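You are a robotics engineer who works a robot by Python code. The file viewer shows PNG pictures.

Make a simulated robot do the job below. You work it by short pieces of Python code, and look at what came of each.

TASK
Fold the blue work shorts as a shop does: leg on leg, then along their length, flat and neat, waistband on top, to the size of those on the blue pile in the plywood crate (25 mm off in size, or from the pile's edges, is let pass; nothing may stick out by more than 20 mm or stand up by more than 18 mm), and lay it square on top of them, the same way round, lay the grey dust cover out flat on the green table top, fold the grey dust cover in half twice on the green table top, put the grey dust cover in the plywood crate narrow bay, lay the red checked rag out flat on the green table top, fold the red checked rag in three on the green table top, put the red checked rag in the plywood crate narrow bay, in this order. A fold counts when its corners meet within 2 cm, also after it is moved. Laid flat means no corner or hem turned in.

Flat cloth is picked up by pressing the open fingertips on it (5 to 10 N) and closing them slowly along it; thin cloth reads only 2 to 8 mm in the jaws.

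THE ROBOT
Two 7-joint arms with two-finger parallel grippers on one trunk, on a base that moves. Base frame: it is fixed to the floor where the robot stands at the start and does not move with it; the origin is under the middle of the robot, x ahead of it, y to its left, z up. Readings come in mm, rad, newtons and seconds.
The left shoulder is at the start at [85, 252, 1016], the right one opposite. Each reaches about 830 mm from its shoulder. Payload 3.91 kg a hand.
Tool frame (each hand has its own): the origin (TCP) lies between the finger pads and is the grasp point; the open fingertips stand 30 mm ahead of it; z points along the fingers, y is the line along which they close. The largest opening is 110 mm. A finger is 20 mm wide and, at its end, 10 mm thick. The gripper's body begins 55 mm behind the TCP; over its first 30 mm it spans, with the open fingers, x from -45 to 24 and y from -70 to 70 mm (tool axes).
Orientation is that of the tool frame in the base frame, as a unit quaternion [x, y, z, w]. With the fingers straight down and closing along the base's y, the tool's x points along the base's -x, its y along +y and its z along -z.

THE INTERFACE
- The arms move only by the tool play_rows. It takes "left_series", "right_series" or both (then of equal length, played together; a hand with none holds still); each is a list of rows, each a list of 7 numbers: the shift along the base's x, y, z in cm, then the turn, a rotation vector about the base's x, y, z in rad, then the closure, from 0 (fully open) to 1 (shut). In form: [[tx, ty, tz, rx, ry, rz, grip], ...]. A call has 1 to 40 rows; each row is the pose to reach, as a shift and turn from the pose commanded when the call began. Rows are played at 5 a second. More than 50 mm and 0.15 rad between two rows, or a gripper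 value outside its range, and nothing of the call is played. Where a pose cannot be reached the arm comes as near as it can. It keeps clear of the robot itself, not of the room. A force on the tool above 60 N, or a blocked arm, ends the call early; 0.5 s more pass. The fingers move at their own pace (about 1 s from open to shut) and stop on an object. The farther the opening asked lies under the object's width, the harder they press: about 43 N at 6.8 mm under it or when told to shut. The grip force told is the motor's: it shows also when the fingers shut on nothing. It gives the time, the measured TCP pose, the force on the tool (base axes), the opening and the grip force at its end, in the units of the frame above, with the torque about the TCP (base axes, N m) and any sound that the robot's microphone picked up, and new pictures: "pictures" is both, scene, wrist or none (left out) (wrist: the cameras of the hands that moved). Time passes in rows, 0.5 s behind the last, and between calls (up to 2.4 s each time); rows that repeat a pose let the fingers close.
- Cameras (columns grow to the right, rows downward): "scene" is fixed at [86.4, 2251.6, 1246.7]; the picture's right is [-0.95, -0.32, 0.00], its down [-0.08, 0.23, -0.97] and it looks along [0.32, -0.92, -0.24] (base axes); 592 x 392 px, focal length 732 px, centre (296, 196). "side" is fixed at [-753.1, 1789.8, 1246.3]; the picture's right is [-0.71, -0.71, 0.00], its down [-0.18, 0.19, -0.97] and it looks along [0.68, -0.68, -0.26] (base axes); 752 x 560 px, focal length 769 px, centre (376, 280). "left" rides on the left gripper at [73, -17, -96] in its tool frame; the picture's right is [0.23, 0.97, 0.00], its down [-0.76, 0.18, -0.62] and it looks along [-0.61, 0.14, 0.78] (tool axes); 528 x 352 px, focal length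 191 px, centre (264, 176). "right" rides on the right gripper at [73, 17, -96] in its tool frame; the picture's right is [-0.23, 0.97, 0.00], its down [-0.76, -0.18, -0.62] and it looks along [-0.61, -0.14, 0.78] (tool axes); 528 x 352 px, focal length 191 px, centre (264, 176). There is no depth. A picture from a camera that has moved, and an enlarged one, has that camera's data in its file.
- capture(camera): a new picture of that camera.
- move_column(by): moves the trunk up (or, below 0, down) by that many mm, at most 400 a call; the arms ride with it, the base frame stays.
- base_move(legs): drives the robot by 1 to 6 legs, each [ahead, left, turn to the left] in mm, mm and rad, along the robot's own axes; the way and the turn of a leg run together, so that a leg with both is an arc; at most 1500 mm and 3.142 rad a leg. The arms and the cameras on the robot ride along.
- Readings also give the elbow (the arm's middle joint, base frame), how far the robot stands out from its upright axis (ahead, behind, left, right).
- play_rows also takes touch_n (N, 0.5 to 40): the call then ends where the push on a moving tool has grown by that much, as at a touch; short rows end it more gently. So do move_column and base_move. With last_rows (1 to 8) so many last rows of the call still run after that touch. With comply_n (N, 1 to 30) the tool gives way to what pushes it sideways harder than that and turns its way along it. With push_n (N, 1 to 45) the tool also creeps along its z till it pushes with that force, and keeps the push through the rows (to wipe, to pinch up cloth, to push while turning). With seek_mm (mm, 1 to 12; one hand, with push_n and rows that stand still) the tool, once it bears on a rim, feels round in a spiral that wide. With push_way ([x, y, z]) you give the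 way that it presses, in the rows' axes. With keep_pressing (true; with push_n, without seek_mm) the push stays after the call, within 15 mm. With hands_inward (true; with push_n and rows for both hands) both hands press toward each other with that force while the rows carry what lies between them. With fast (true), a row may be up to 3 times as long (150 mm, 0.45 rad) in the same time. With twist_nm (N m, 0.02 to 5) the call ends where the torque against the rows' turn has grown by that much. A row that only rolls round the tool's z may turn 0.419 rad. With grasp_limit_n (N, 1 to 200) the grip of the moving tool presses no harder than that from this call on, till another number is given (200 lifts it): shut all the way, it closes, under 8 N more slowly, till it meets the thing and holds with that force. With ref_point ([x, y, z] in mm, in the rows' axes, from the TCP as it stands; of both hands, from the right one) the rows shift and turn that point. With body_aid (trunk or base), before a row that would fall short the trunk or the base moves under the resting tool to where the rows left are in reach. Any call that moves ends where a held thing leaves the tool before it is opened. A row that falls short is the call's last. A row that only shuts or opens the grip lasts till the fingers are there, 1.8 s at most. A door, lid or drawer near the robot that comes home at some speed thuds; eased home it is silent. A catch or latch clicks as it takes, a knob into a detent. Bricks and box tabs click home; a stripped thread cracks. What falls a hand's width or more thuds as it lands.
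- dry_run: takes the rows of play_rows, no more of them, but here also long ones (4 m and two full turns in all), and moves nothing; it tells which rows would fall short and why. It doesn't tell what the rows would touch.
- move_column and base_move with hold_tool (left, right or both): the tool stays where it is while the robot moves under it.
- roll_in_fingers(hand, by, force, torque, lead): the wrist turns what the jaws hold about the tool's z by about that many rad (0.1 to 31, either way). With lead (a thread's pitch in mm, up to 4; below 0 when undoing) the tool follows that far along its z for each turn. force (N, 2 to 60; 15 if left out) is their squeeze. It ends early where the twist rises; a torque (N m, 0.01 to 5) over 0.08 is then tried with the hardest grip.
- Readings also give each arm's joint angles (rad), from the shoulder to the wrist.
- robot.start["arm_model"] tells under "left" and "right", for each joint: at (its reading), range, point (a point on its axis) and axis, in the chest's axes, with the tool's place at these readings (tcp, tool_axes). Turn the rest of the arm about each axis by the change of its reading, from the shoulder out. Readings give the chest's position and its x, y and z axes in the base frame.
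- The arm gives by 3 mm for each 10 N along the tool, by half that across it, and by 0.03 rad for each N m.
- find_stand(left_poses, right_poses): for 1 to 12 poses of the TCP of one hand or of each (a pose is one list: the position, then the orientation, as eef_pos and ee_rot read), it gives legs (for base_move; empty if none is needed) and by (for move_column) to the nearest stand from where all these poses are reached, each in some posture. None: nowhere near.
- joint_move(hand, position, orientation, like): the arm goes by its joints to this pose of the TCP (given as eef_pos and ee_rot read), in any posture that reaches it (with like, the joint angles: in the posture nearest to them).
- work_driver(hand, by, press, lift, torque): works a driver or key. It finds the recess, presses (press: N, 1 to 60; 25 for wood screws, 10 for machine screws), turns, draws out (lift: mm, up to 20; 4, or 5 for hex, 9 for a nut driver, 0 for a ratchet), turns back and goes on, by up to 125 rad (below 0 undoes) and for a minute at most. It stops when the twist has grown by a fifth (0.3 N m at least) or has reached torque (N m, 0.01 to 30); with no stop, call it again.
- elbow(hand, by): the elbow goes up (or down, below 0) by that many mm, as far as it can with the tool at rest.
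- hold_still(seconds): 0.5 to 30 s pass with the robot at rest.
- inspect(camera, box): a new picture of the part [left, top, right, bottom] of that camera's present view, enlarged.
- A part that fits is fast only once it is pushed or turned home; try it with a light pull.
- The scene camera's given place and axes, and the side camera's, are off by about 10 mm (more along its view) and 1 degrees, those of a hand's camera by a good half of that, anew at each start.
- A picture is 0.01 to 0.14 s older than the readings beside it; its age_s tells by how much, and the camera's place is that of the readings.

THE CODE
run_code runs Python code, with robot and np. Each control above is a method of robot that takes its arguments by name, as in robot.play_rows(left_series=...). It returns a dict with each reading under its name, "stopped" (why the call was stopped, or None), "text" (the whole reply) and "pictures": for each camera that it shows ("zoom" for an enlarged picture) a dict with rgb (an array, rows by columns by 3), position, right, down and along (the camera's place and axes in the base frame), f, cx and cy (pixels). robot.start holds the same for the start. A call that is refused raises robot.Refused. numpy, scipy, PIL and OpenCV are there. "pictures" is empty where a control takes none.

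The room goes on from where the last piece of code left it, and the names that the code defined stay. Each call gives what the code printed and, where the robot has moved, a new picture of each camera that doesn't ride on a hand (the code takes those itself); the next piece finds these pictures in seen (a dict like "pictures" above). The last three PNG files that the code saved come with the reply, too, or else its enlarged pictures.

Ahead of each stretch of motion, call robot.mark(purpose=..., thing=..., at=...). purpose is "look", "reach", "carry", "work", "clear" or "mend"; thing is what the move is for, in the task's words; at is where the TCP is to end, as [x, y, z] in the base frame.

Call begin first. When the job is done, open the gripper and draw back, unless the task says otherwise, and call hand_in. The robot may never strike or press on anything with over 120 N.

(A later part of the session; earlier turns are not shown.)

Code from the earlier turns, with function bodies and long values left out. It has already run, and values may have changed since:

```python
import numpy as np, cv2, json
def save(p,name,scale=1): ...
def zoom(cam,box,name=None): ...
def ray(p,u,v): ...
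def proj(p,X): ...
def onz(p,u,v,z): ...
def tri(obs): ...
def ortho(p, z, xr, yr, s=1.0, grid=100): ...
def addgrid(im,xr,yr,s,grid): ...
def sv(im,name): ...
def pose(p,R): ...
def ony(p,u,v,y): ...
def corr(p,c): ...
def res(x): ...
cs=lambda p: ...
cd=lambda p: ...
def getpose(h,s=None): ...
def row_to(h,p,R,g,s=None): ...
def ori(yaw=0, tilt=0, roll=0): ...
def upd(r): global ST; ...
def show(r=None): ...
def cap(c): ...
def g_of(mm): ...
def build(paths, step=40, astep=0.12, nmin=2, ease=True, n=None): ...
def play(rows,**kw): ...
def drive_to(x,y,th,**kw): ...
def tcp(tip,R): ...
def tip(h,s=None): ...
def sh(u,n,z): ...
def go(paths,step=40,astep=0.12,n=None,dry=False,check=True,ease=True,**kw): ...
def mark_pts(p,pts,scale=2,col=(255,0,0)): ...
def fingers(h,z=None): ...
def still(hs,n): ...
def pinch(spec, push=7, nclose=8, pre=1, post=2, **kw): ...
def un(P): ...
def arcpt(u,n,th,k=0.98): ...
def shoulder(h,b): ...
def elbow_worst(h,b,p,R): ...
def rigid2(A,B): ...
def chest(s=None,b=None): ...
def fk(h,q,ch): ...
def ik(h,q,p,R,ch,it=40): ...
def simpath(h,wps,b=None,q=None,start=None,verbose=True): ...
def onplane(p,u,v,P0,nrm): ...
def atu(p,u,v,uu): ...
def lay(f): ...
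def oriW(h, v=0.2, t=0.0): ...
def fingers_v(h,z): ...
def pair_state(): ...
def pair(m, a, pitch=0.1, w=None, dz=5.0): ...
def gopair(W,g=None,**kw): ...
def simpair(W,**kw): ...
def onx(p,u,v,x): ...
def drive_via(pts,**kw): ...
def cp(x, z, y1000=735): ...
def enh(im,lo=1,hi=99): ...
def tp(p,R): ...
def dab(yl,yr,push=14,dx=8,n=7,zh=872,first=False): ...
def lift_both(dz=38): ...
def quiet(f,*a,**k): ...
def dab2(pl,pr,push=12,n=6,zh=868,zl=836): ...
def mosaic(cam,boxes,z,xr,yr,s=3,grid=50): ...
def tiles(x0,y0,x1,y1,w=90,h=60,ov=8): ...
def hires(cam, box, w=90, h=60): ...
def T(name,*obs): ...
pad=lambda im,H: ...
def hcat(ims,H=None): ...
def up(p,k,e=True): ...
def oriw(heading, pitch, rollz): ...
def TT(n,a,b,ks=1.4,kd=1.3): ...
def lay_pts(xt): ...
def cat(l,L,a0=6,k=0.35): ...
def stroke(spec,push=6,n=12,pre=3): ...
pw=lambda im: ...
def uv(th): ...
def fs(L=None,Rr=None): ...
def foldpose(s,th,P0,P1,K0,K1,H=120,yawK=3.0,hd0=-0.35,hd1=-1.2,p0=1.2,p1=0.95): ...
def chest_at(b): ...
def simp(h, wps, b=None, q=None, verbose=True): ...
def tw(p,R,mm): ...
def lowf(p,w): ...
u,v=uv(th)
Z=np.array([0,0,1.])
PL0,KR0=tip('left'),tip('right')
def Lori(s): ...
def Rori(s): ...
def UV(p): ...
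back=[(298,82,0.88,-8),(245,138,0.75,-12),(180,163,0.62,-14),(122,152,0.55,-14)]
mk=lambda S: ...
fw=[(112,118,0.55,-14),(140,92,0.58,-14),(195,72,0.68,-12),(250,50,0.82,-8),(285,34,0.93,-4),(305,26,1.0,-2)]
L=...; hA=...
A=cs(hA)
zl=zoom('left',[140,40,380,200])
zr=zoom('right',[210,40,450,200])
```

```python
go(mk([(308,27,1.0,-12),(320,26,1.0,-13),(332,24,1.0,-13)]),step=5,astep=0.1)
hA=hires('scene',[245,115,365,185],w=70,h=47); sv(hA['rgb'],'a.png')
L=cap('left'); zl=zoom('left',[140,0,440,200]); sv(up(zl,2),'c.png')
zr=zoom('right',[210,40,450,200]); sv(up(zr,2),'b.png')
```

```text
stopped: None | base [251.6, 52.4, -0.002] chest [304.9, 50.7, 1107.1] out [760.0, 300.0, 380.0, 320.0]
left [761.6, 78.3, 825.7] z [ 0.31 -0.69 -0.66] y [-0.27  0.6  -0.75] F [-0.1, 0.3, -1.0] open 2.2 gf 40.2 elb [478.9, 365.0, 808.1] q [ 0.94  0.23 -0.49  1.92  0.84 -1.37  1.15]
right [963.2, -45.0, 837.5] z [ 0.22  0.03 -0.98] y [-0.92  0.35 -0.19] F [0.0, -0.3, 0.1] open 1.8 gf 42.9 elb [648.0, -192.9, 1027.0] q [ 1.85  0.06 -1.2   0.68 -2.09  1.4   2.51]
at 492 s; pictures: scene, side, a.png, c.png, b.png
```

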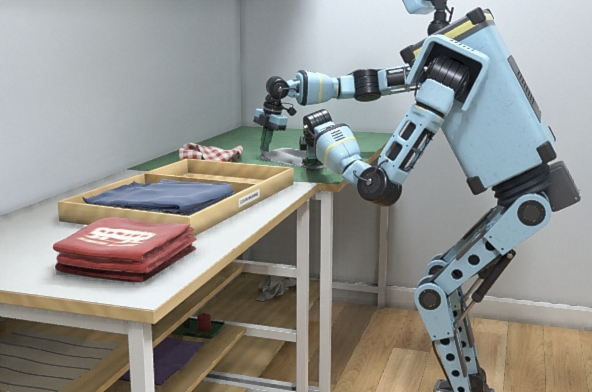

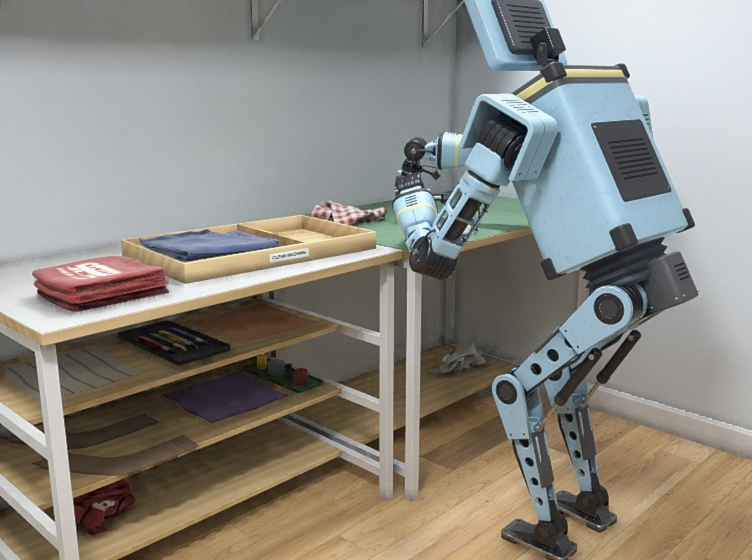

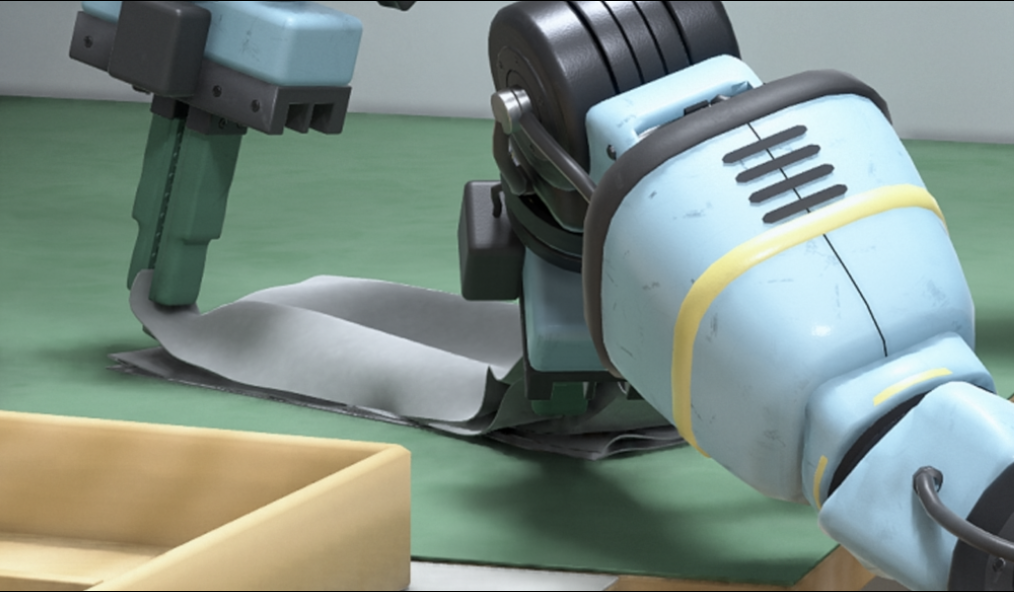

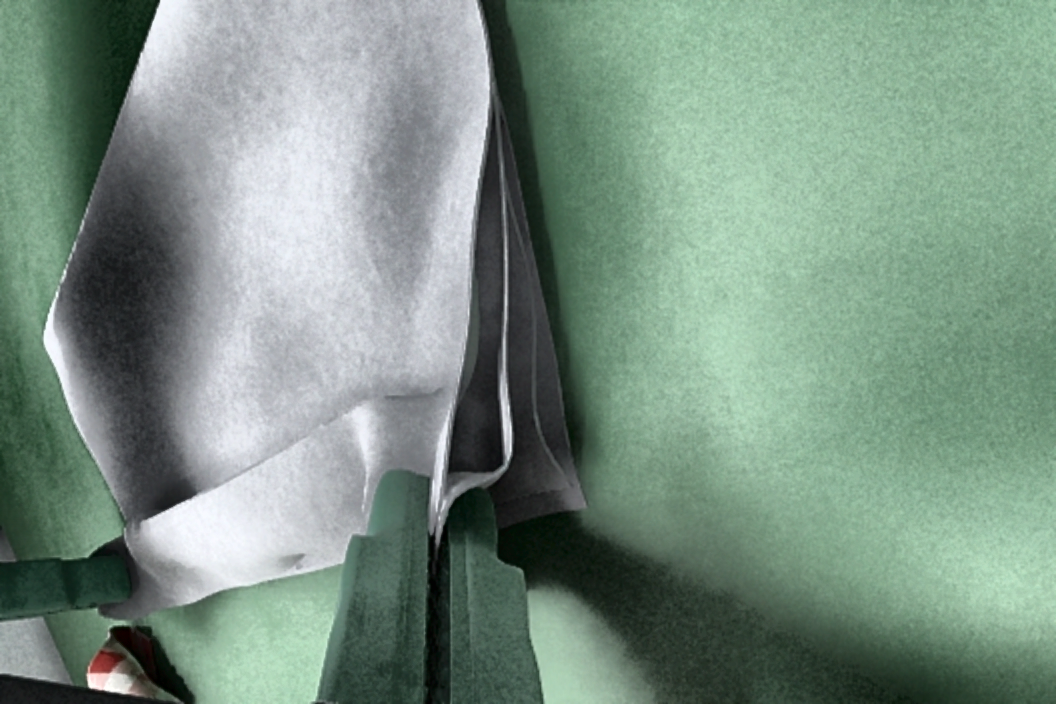

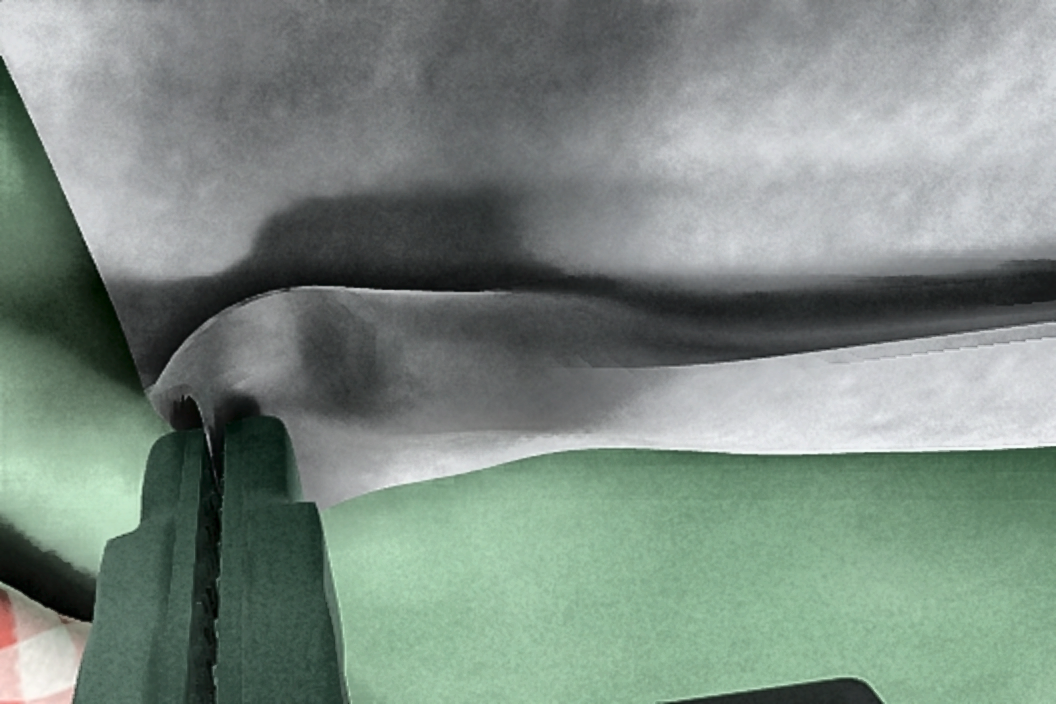

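```python
def shifted(p,off):
    q=dict(p); q['position']=np.array(p['position'])-np.array(off); return q
A=cs(hA); ZL=shifted(zl,[8,3,4.5]); LL=shifted(L,[8,3,4.5]); ZR=shifted(zr,[2,9,0])
def TT(name,*obs):
    r=tri([(p,a/k,b/k) for p,k,a,b in obs]); print(name,UV(r[0]),r[1])
TT('far end',(A,1,318,276),(ZL,2,45,335))
TT('M',(A,1,600,459),(ZL,2,585,508))
TT('ridge kink near P',(A,1,488,365),(ZL,2,360,403))
TT('ridge near K',(A,1,245,301),(ZR,2,290,287))
sv(up(L,2),'c.png'); Rr_=cap('right'); sv(up(Rr_,2),'b.png')
z=zoom('scene',[255,135,303,167]); sv(up(z,2),'a.png')
```

```text
far end [ 291.8 -142.5   16.1] [2.4, 2.4]
M [ 1. -9.  2.] [0.7, 0.7]
ridge kink near P [ 77.6 -42.3  12.2] [14.8, 14.8]
ridge near K [243.4 -50.1  26.6] [3.0, 3.0]
at 492 s; pictures: c.png, b.png, a.png
```

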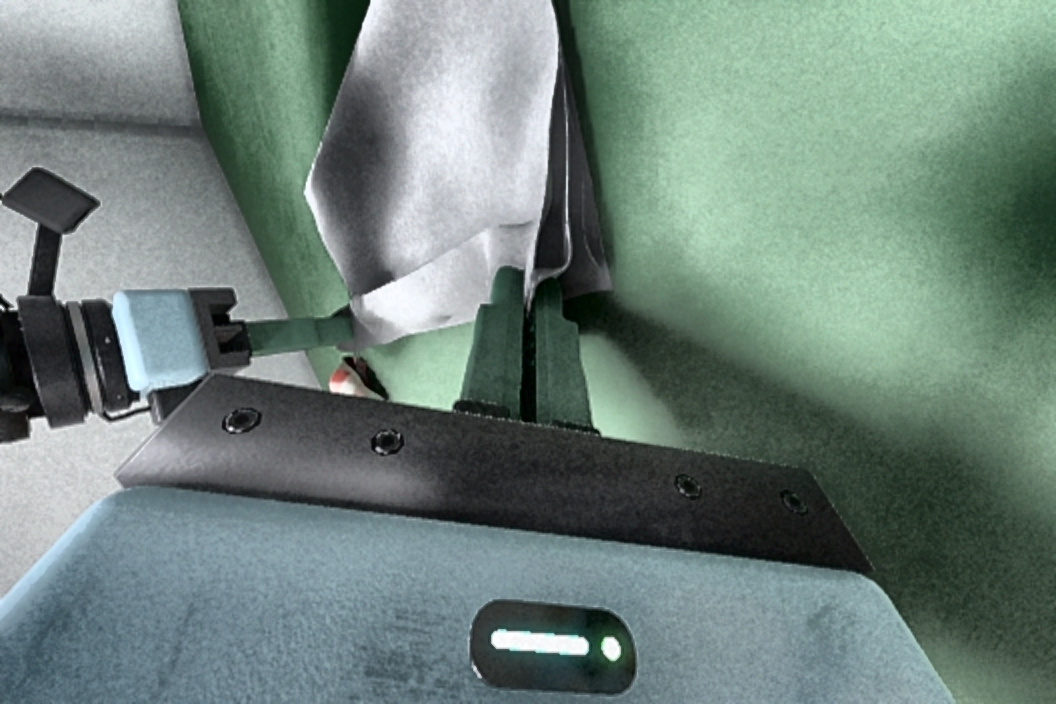

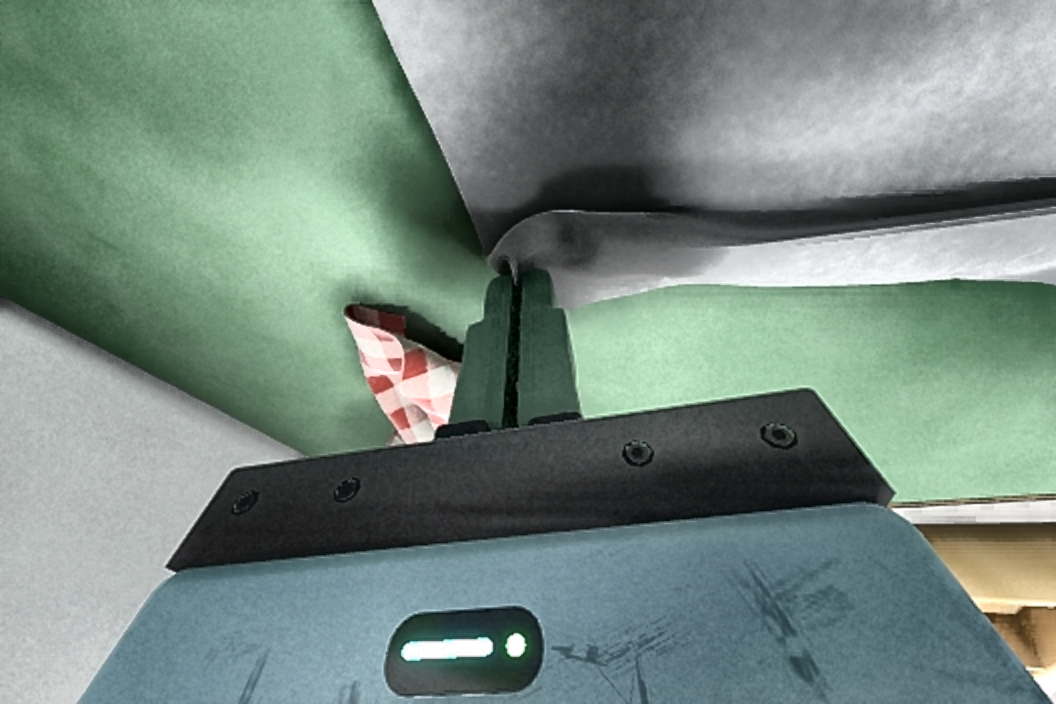

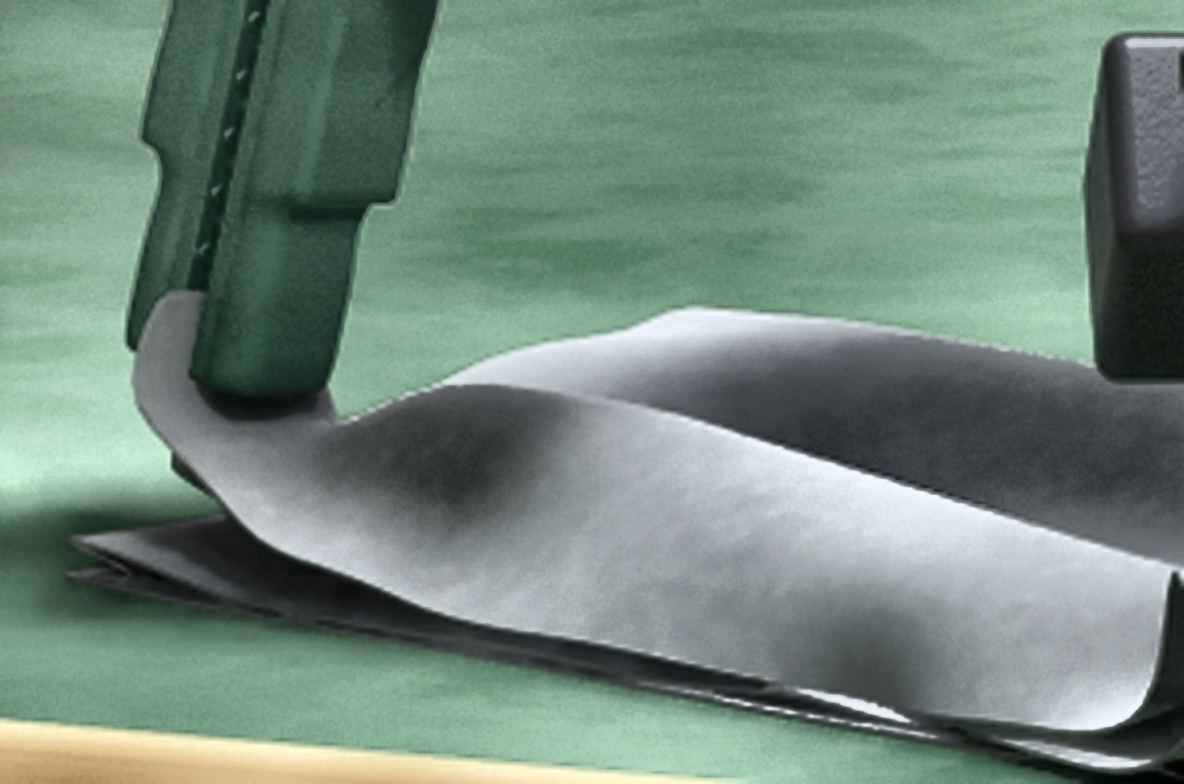

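```python
mk2=lambda S:{'left':[tp(PL0+d*v+z*Z+1*u,Lori(sl)) for d,z,sl,dr,zr_,sr,e in S],'right':[tp(KR0+dr*v+(zr_-4)*Z+e*u,Rori(sr)) for d,z,sl,dr,zr_,sr,e in S]}
S=[(305,75,0.95,305,80,1.0,-16),(250,135,0.85,255,145,1.0,-20),(185,168,0.75,195,185,1.0,-22)]
simp('left',[(PL0+s[0]*v+s[1]*Z,Lori(s[2])) for s in S]); simp('right',[(KR0+s[3]*v+s[4]*Z,Rori(s[5])) for s in S])
if go(mk2(S),step=16,astep=0.1,dry=True):
    go(mk2(S),step=16,astep=0.1)
    hA=hires('scene',[245,85,365,185],w=80,h=53); sv(hA['rgb'],'a.png')
    hB=hires('side',[380,150,520,255],w=140,h=105); sv(hB['rgb'],'b.png')
    L=cap('left'); Rr_=cap('right'); sv(hcat([up(L,1.5),up(Rr_,1.5)]),'c.png')
```

```text
left q [ 1.3  -0.03 -0.93  2.12  0.38 -1.69  1.28] margin 0.31 j6 err 0 elbow [567. 267. 872.] min y 267 z 812
  right q [ 1.99  0.49 -1.07  1.23 -1.93  1.76  2.57] margin 0.24 j6 err 0 elbow [ 628. -334. 1079.] min y -334 z 1038
DRY 16 every row is in reach
stopped: None | base [251.6, 52.4, -0.0] chest [304.9, 50.8, 1106.9] out [690.0, 300.0, 320.0, 470.0]
left [687.3, -56.4, 969.7] z [ 0.53 -0.56 -0.64] y [ 0.2   0.81 -0.55] F [0.1, 0.2, -1.2] open 2.2 gf 40.2 elb [567.1, 267.1, 872.0] q [ 1.3  -0.04 -0.93  2.12  0.38 -1.69  1.28]
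right [893.2, -162.4, 998.7] z [ 0.21  0.04 -0.98] y [-0.92  0.35 -0.18] F [0.1, -0.2, -0.3] open 1.8 gf 43.4 elb [623.9, -342.0, 1071.9] q [ 1.96  0.51 -1.06  1.34 -1.92  1.79  2.64]
at 496 s; pictures: scene, side, a.png, b.png, c.png
```

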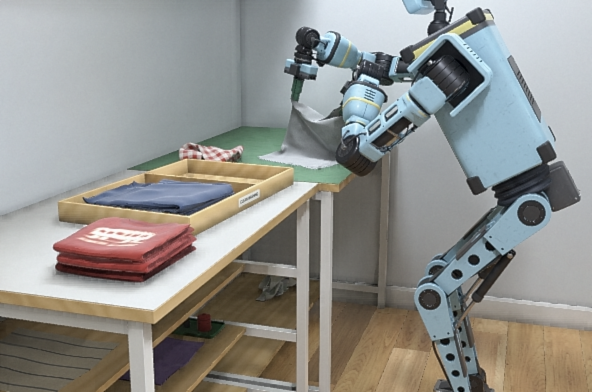

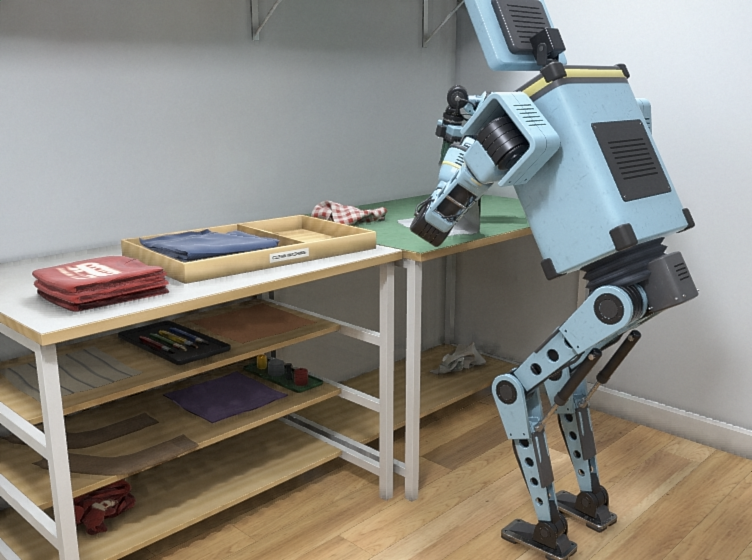

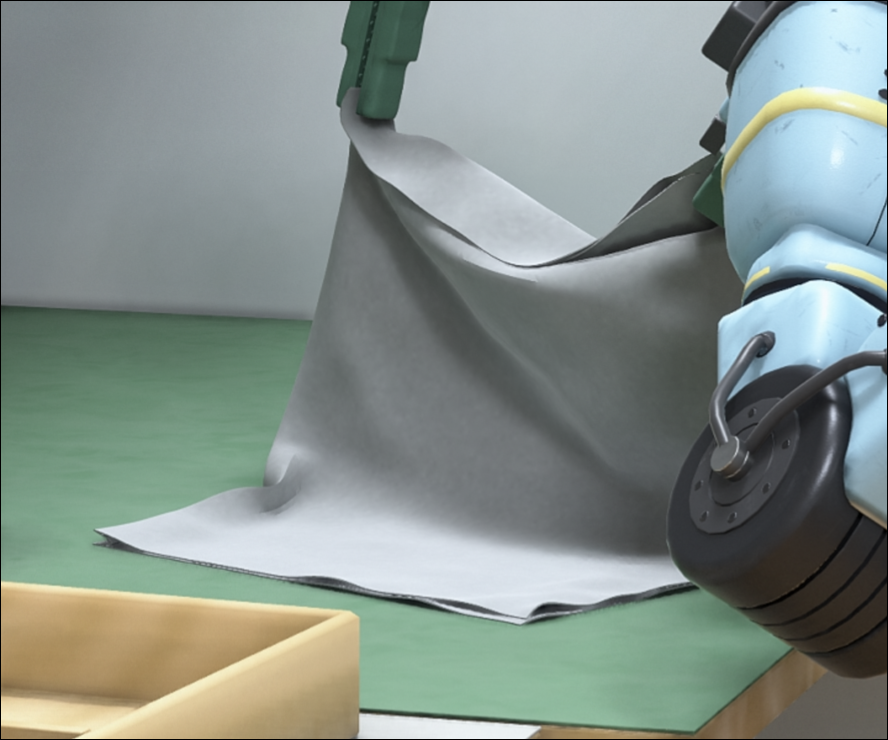

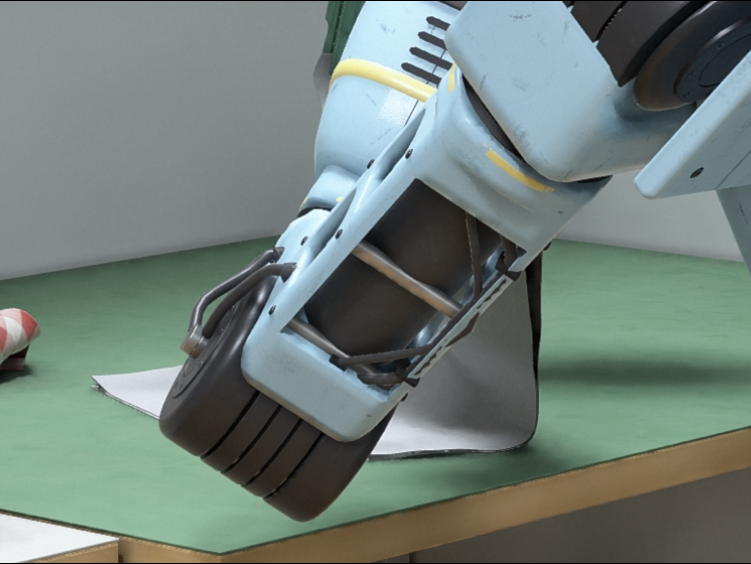

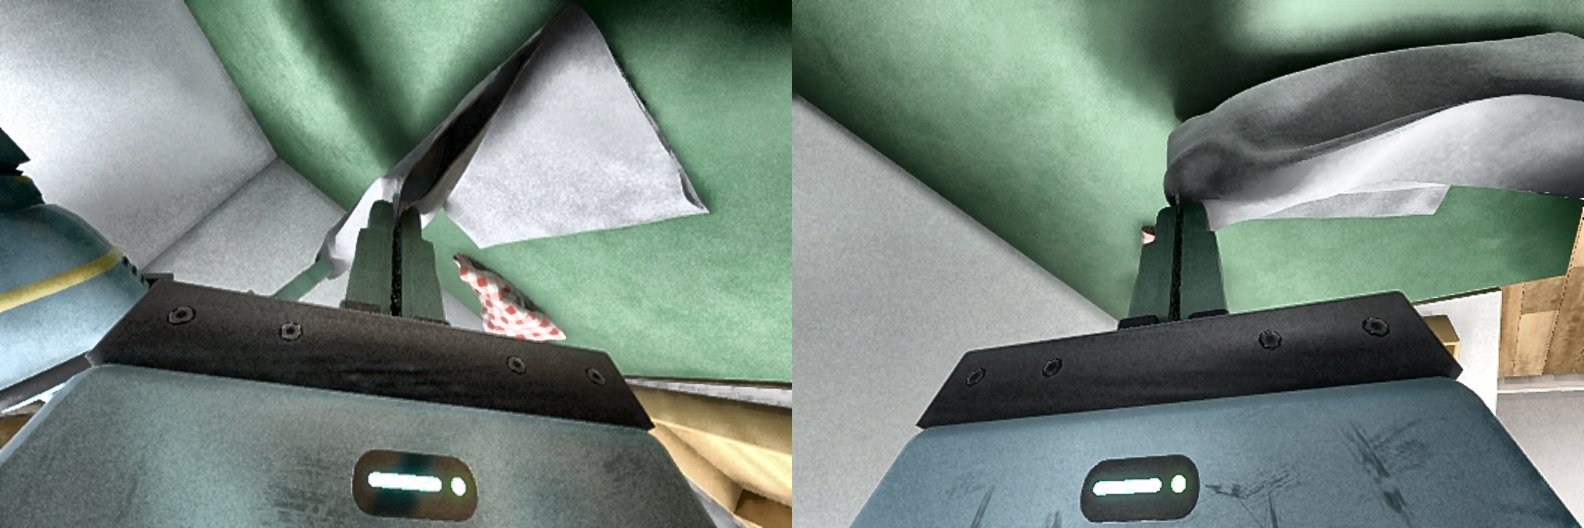

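```python
def Rt(t,yaw=-5.07): # lean t (0..1) of the right hand toward +v
    return oriw(0.15+0.75*min(t*1.6,1),0.22+0.40*t,yaw)
mk3=lambda S:{'left':[tp(PL0+d*v+z*Z+1*u,Lori(sl)) for d,z,sl,dr,zr_,t,e in S],'right':[tp(KR0+dr*v+(zr_-4)*Z+e*u,Rt(t)) for d,z,sl,dr,zr_,t,e in S]}
S1=[(145,153,0.68,155,172,0.6,-20),(122,130,0.65,128,140,1.0,-18)]
S2=[(160,120,0.72,168,128,1.0,-18),(200,92,0.8,208,98,0.9,-16),(240,62,0.9,250,66,0.7,-14),(278,38,0.97,288,42,0.5,-13),(302,26,1.0,314,30,0.35,-12)]
simp('right',[(KR0+s[3]*v+s[4]*Z,Rt(s[5])) for s in S1]);simp('right',[(KR0+s[3]*v+s[4]*Z,Rt(s[5])) for s in S1+S2]); simp('left',[(PL0+s[0]*v+s[1]*Z,Lori(s[2])) for s in S1+S2])
if go(mk3(S1),step=14,astep=0.08,dry=True):
    go(mk3(S1),step=14,astep=0.08)
    hA=hires('scene',[245,85,365,185],w=80,h=53); sv(hA['rgb'],'a.png')
    L=cap('left'); Rr_=cap('right'); sv(hcat([up(L,1.5),up(Rr_,1.5)]),'c.png')
```

```text
right q [ 1.61  0.86 -0.79  1.53 -1.68  1.37  2.43] margin 0.29 j6 err 0 elbow [ 538. -439. 1006.] min y -439 z 1006
  right q [ 1.77  0.24 -1.11  0.94 -2.06  1.32  2.52] margin 0.29 j6 err 0 elbow [ 638. -257. 1005.] min y -439 z 992
  left q [ 0.99  0.28 -0.64  1.94  0.82 -1.29  1.29] margin 0.28 j2 err 0 elbow [491. 377. 818.] min y 233 z 817
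DRY 9 every row is in reach
stopped: None | base [251.6, 52.4, -0.002] chest [304.9, 50.5, 1107.0] out [650.0, 300.0, 310.0, 580.0]
left [657.1, -114.5, 931.1] z [ 0.6  -0.48 -0.64] y [ 0.33  0.88 -0.35] F [0.2, 0.3, -1.3] open 2.2 gf 40.0 elb [566.0, 230.9, 878.9] q [ 1.33 -0.13 -1.19  2.    0.18 -1.68  1.25]
right [860.3, -236.6, 948.7] z [ 0.37  0.45 -0.81] y [-0.9   0.4  -0.18] F [0.4, -0.4, 0.1] open 1.8 gf 42.6 elb [526.0, -450.1, 1007.0] q [ 1.59  0.9  -0.81  1.62 -1.67  1.33  2.48]
at 498 s; pictures: scene, side, a.png, c.png
```

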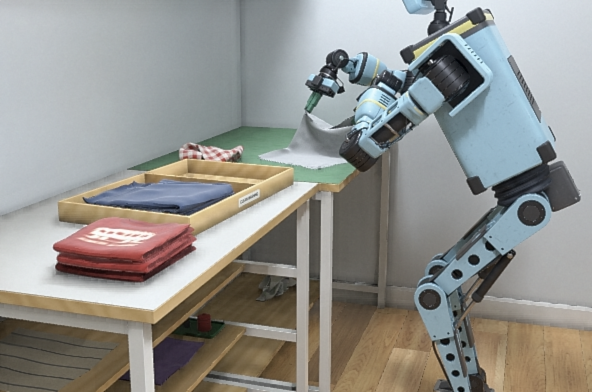

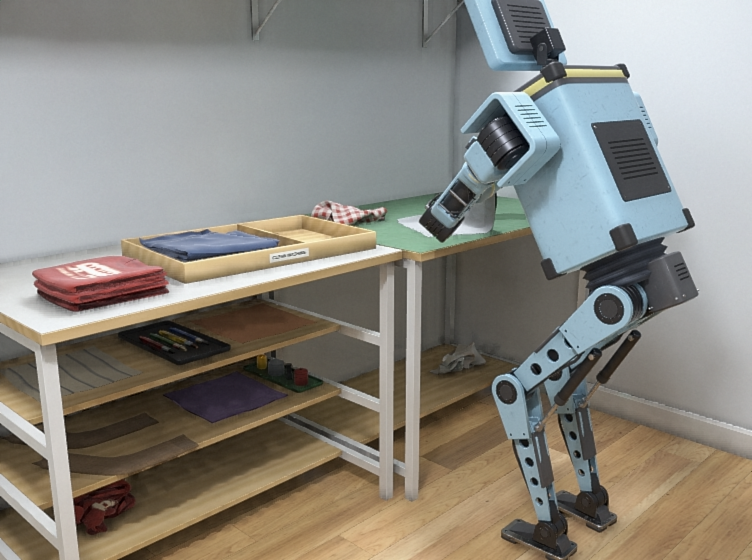

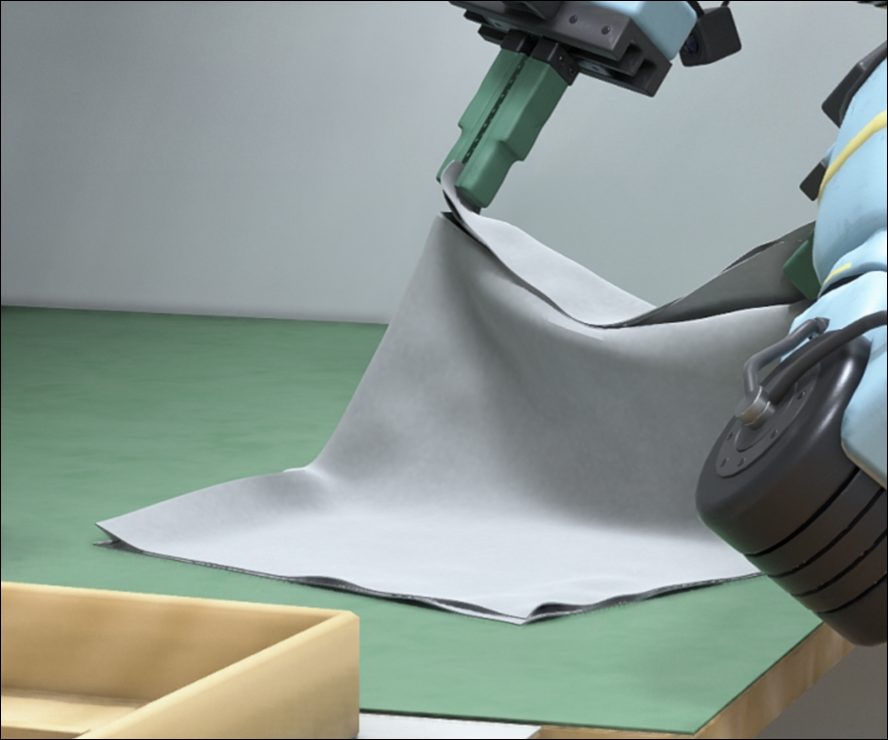

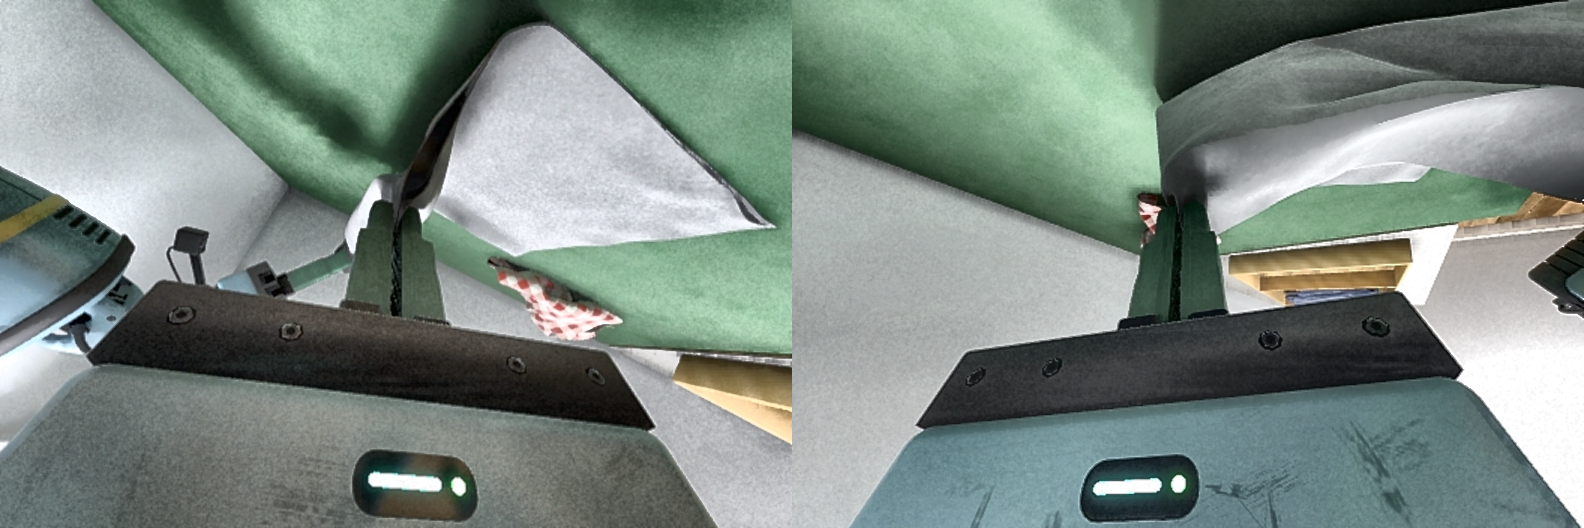

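```python
A=cs(hA); LL=shifted(L,[8,3,4.5]); RR=shifted(Rr_,[2,9,0])
TT('foot far',(A,1,310,467),(RR,1.5,1157-792,103))
print('foot far on z',UV(onz(A,310,467,788)),UV(onz(RR,(1157-792)/1.5,103/1.5,788)))
print('foot near',UV(onz(LL,545/1.5,24/1.5,785)),'M',UV(onz(LL,775/1.5,227/1.5,779)))
print('tips',UV(tip('left')-[8,3,4]),UV(tip('right')-[2,9,0]))
z=zoom('scene',[285,100,333,132]); z2=zoom('right',[200,50,350,150]); sv(hcat([up(z,1.3),up(z2,1.5)]),'a.png')
```

```text
foot far [ 292.  -164.4   13.5] [1.0, 1.0]
foot far on z [ 309.4 -180.3   10. ] [ 292.3 -162.1   10. ]
foot near [   3.8 -210.9    7. ] M [  1.7 -12.8   1. ]
tips [  25.1 -221.8  129.9] [ 250.6 -219.1  146.3]
at 498 s; pictures: a.png
```

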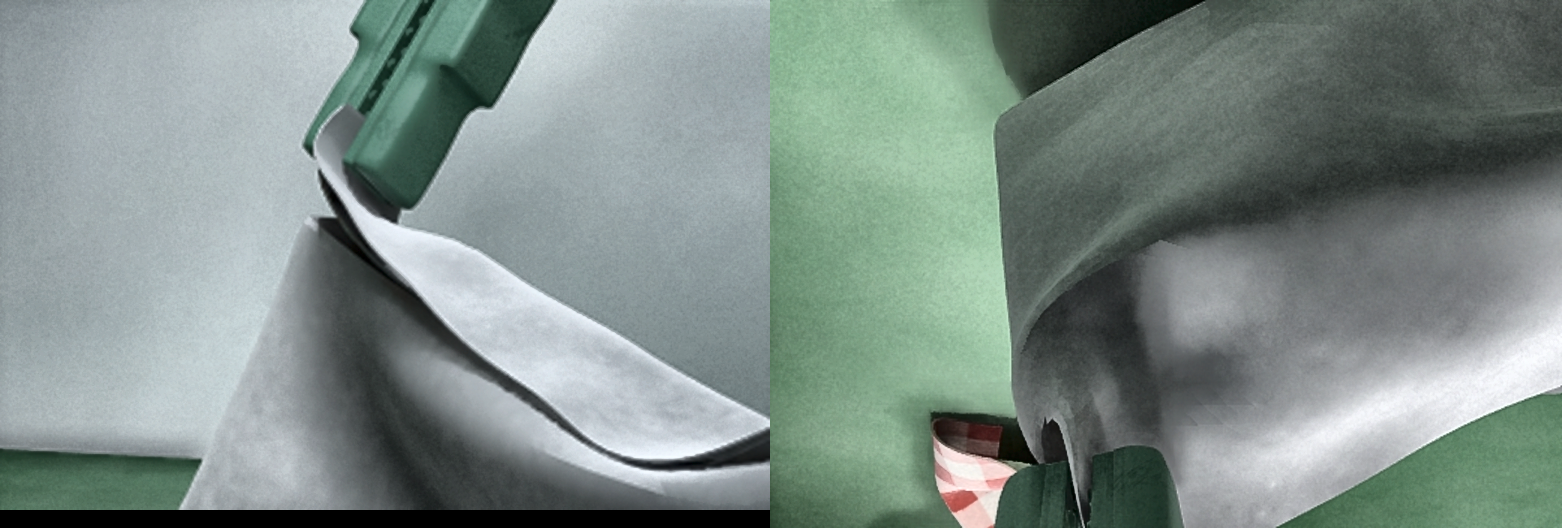

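```python
S2=[(118,122,0.66,113,114,1.0,-17),(160,114,0.72,150,104,1.0,-17),(202,88,0.8,190,82,0.9,-16),(243,60,0.9,230,56,0.7,-14),(282,37,0.97,265,38,0.5,-12),(310,24,1.0,290,28,0.35,-11)]
robot.mark(purpose='work',thing='grey dust cover',at=[float(x) for x in PL0+315*v+35*Z])
if go(mk3(S2),step=13,astep=0.08,dry=True):
    go(mk3(S2),step=13,astep=0.08)
    hA=hires('scene',[245,115,365,185],w=70,h=47); sv(hA['rgb'],'a.png')
    L=cap('left'); Rr_=cap('right'); sv(up(L,2),'b.png'); sv(up(Rr_,2),'c.png')
```

```text
DRY 23 every row is in reach
stopped: None | base [251.6, 52.4, -0.002] chest [304.9, 50.7, 1107.1] out [740.0, 300.0, 400.0, 420.0]
left [751.7, 59.4, 826.5] z [ 0.31 -0.68 -0.66] y [-0.27  0.6  -0.75] F [0.4, -0.1, -0.8] open 2.2 gf 39.9 elb [490.9, 380.9, 818.8] q [ 0.99  0.29 -0.63  1.93  0.83 -1.28  1.28]
right [943.7, -87.1, 840.6] z [ 0.29  0.19 -0.94] y [-0.91  0.37 -0.21] F [-0.2, -0.1, 0.2] open 1.8 gf 43.0 elb [627.2, -288.0, 993.9] q [ 1.73  0.34 -1.11  1.1  -2.06  1.34  2.58]
at 503 s; pictures: scene, side, a.png, b.png, c.png
```

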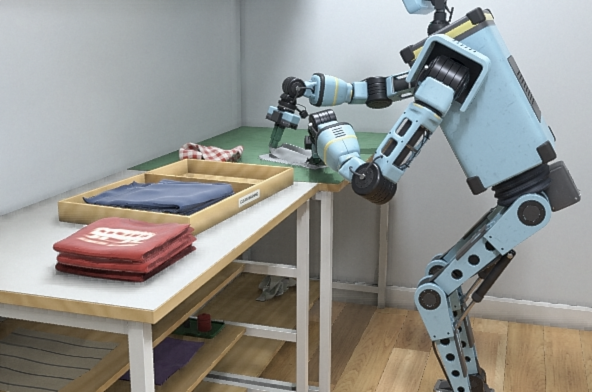

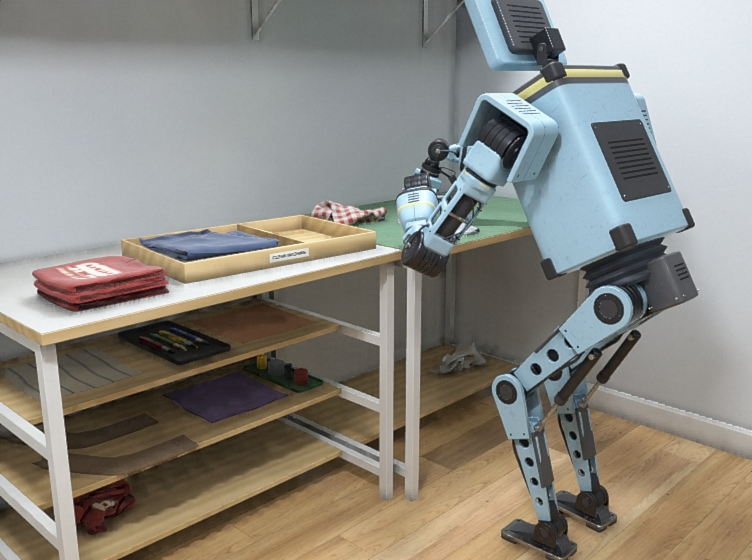

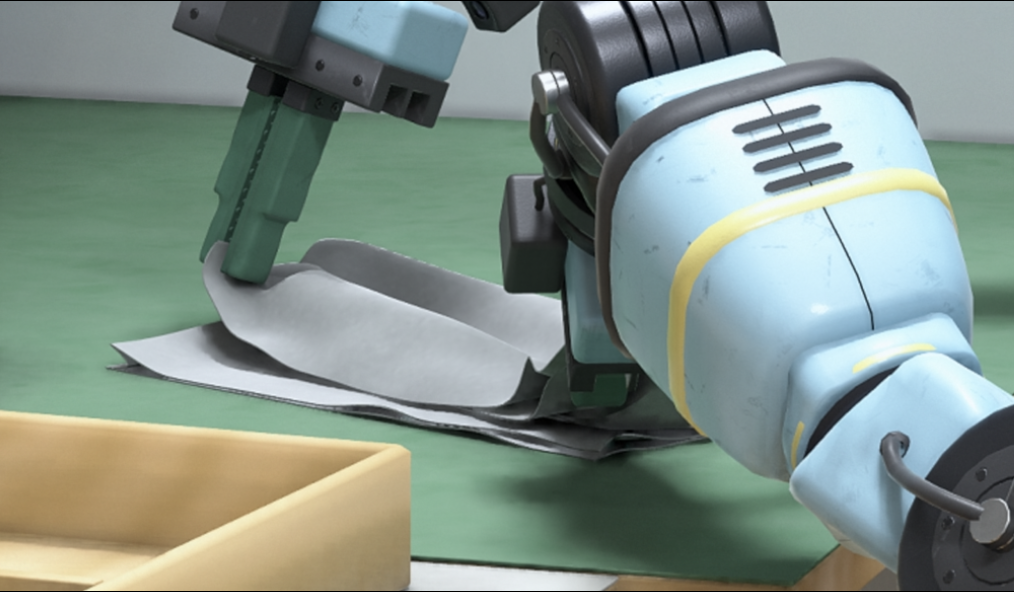

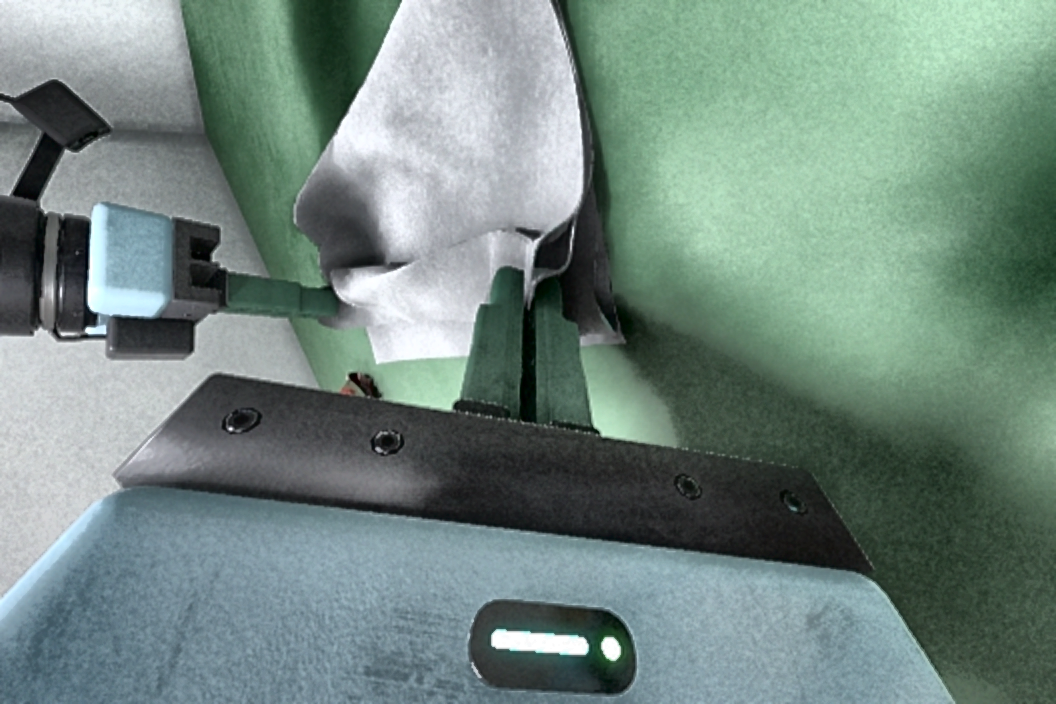

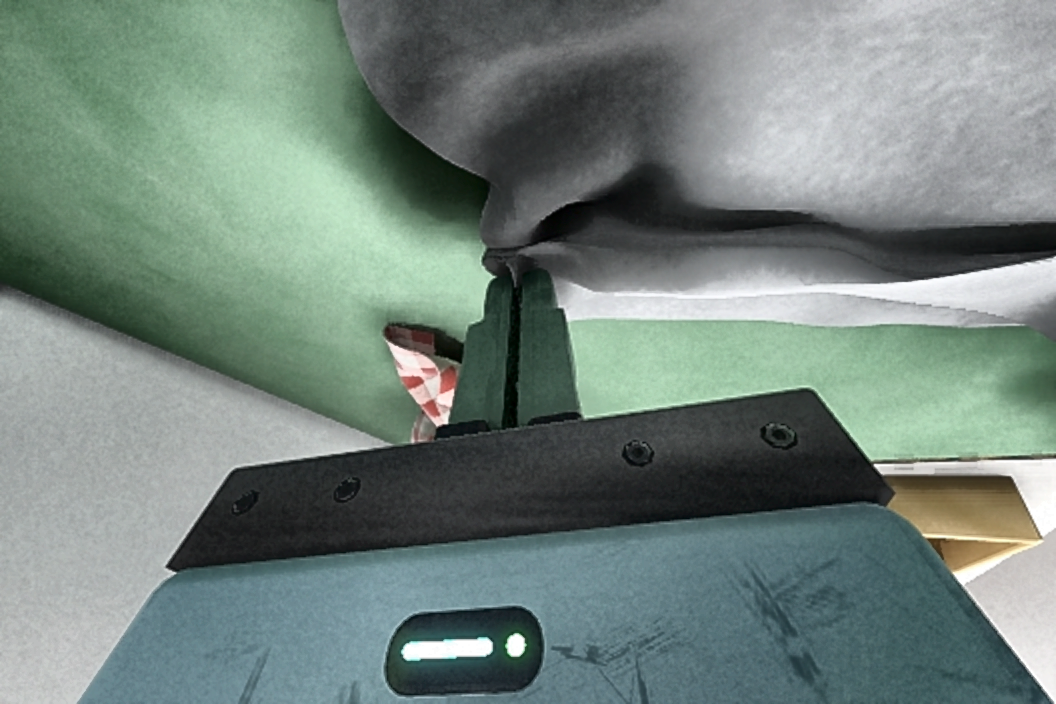

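```python
A=cs(hA); LL=shifted(L,[8,3,4.5]); RR=shifted(Rr_,[2,9,0])
for z in (786,792): print(z,[UV(onz(LL,a/2,b/2,z)) for a,b in ((402,0),(365,75),(330,148))])
TT('wave top',(A,1,325,238),(LL,2,297,215))
print('M',UV(onz(LL,626/2,343/2,779)),'Q',UV(onz(LL,377/2,364/2,790)))
print('tips',UV(tip('left')-[8,3,4]),UV(tip('right')-[2,9,0]))
z=zoom('left',[120,0,330,190]); sv(up(z,2),'a.png'); z2=zoom('side',[440,205,500,250]); sv(up(z2,1.3),'b.png')
```

```text
786 [array([  83.2, -177.1,    8. ]), array([ 138.6, -174.6,    8. ]), array([ 224.7, -169.9,    8. ])]
792 [array([  74.1, -169.6,   14. ]), array([ 126.6, -167.3,   14. ]), array([ 208. , -162.8,   14. ])]
wave top [ 283.5 -138.6   32.9] [3.3, 3.3]
M [ 1.7 -9.3  1. ] Q [251.5  -2.6  12. ]
tips [ 25.2 -33.4  24.7] [258.6 -56.   34.5]
at 503 s; pictures: a.png, b.png
```

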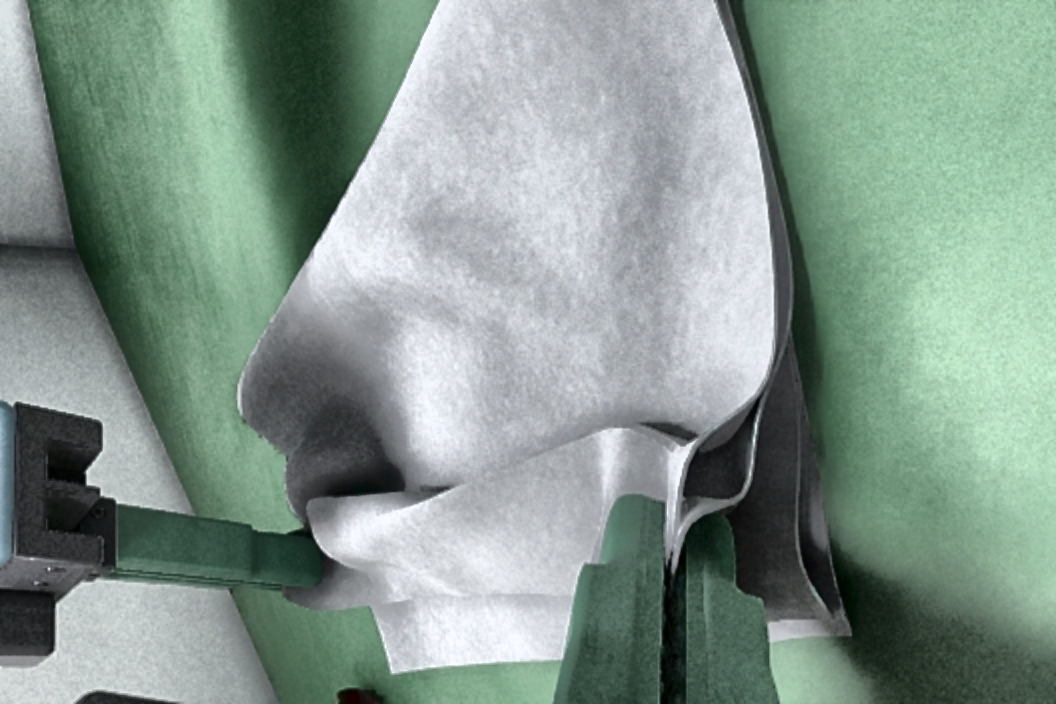

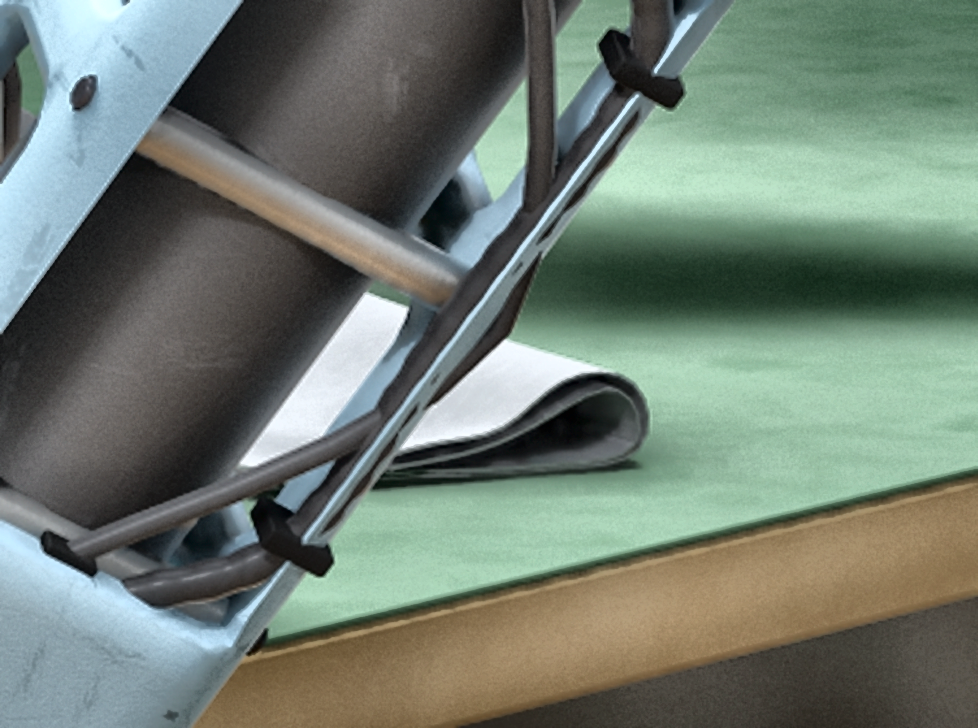

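```python
w={'left':[tp(PL0+309*v+20*Z-2*u,Lori(1)),tp(PL0+308*v+14*Z-4*u,Lori(1))],
   'right':[tp(KR0+318*v+20*Z-14*u,Rt(0.2)),tp(KR0+336*v+10*Z-17*u,Rt(0.1))]}
go(w,step=7)
hA=hires('scene',[245,125,335,180],w=60,h=40); sv(hA['rgb'],'a.png')
L=cap('left'); Rr_=cap('right'); sv(up(L,2),'b.png'); sv(up(Rr_,2),'c.png')
print('tips',UV(tip('left')-[8,3,4]),UV(tip('right')-[2,9,0]))
```

```text
stopped: None | base [251.6, 52.3, -0.002] chest [304.8, 50.7, 1107.1] out [760.0, 300.0, 410.0, 340.0]
left [746.1, 59.1, 815.8] z [ 0.31 -0.69 -0.66] y [-0.27  0.6  -0.75] F [0.7, -0.3, 1.3] open 2.2 gf 39.7 elb [482.9, 383.0, 815.0] q [ 0.96  0.3  -0.63  1.93  0.83 -1.26  1.26]
right [959.4, -39.5, 827.2] z [ 0.25  0.06 -0.97] y [-0.91  0.36 -0.21] F [0.0, -0.6, 0.2] open 1.8 gf 42.7 elb [645.0, -206.9, 1012.9] q [ 1.81  0.1  -1.18  0.78 -2.12  1.36  2.55]
tips [ 20.3 -36.4  14.1] [251.5 -10.5  20.2]
at 506 s; pictures: scene, side, a.png, b.png, c.png
```

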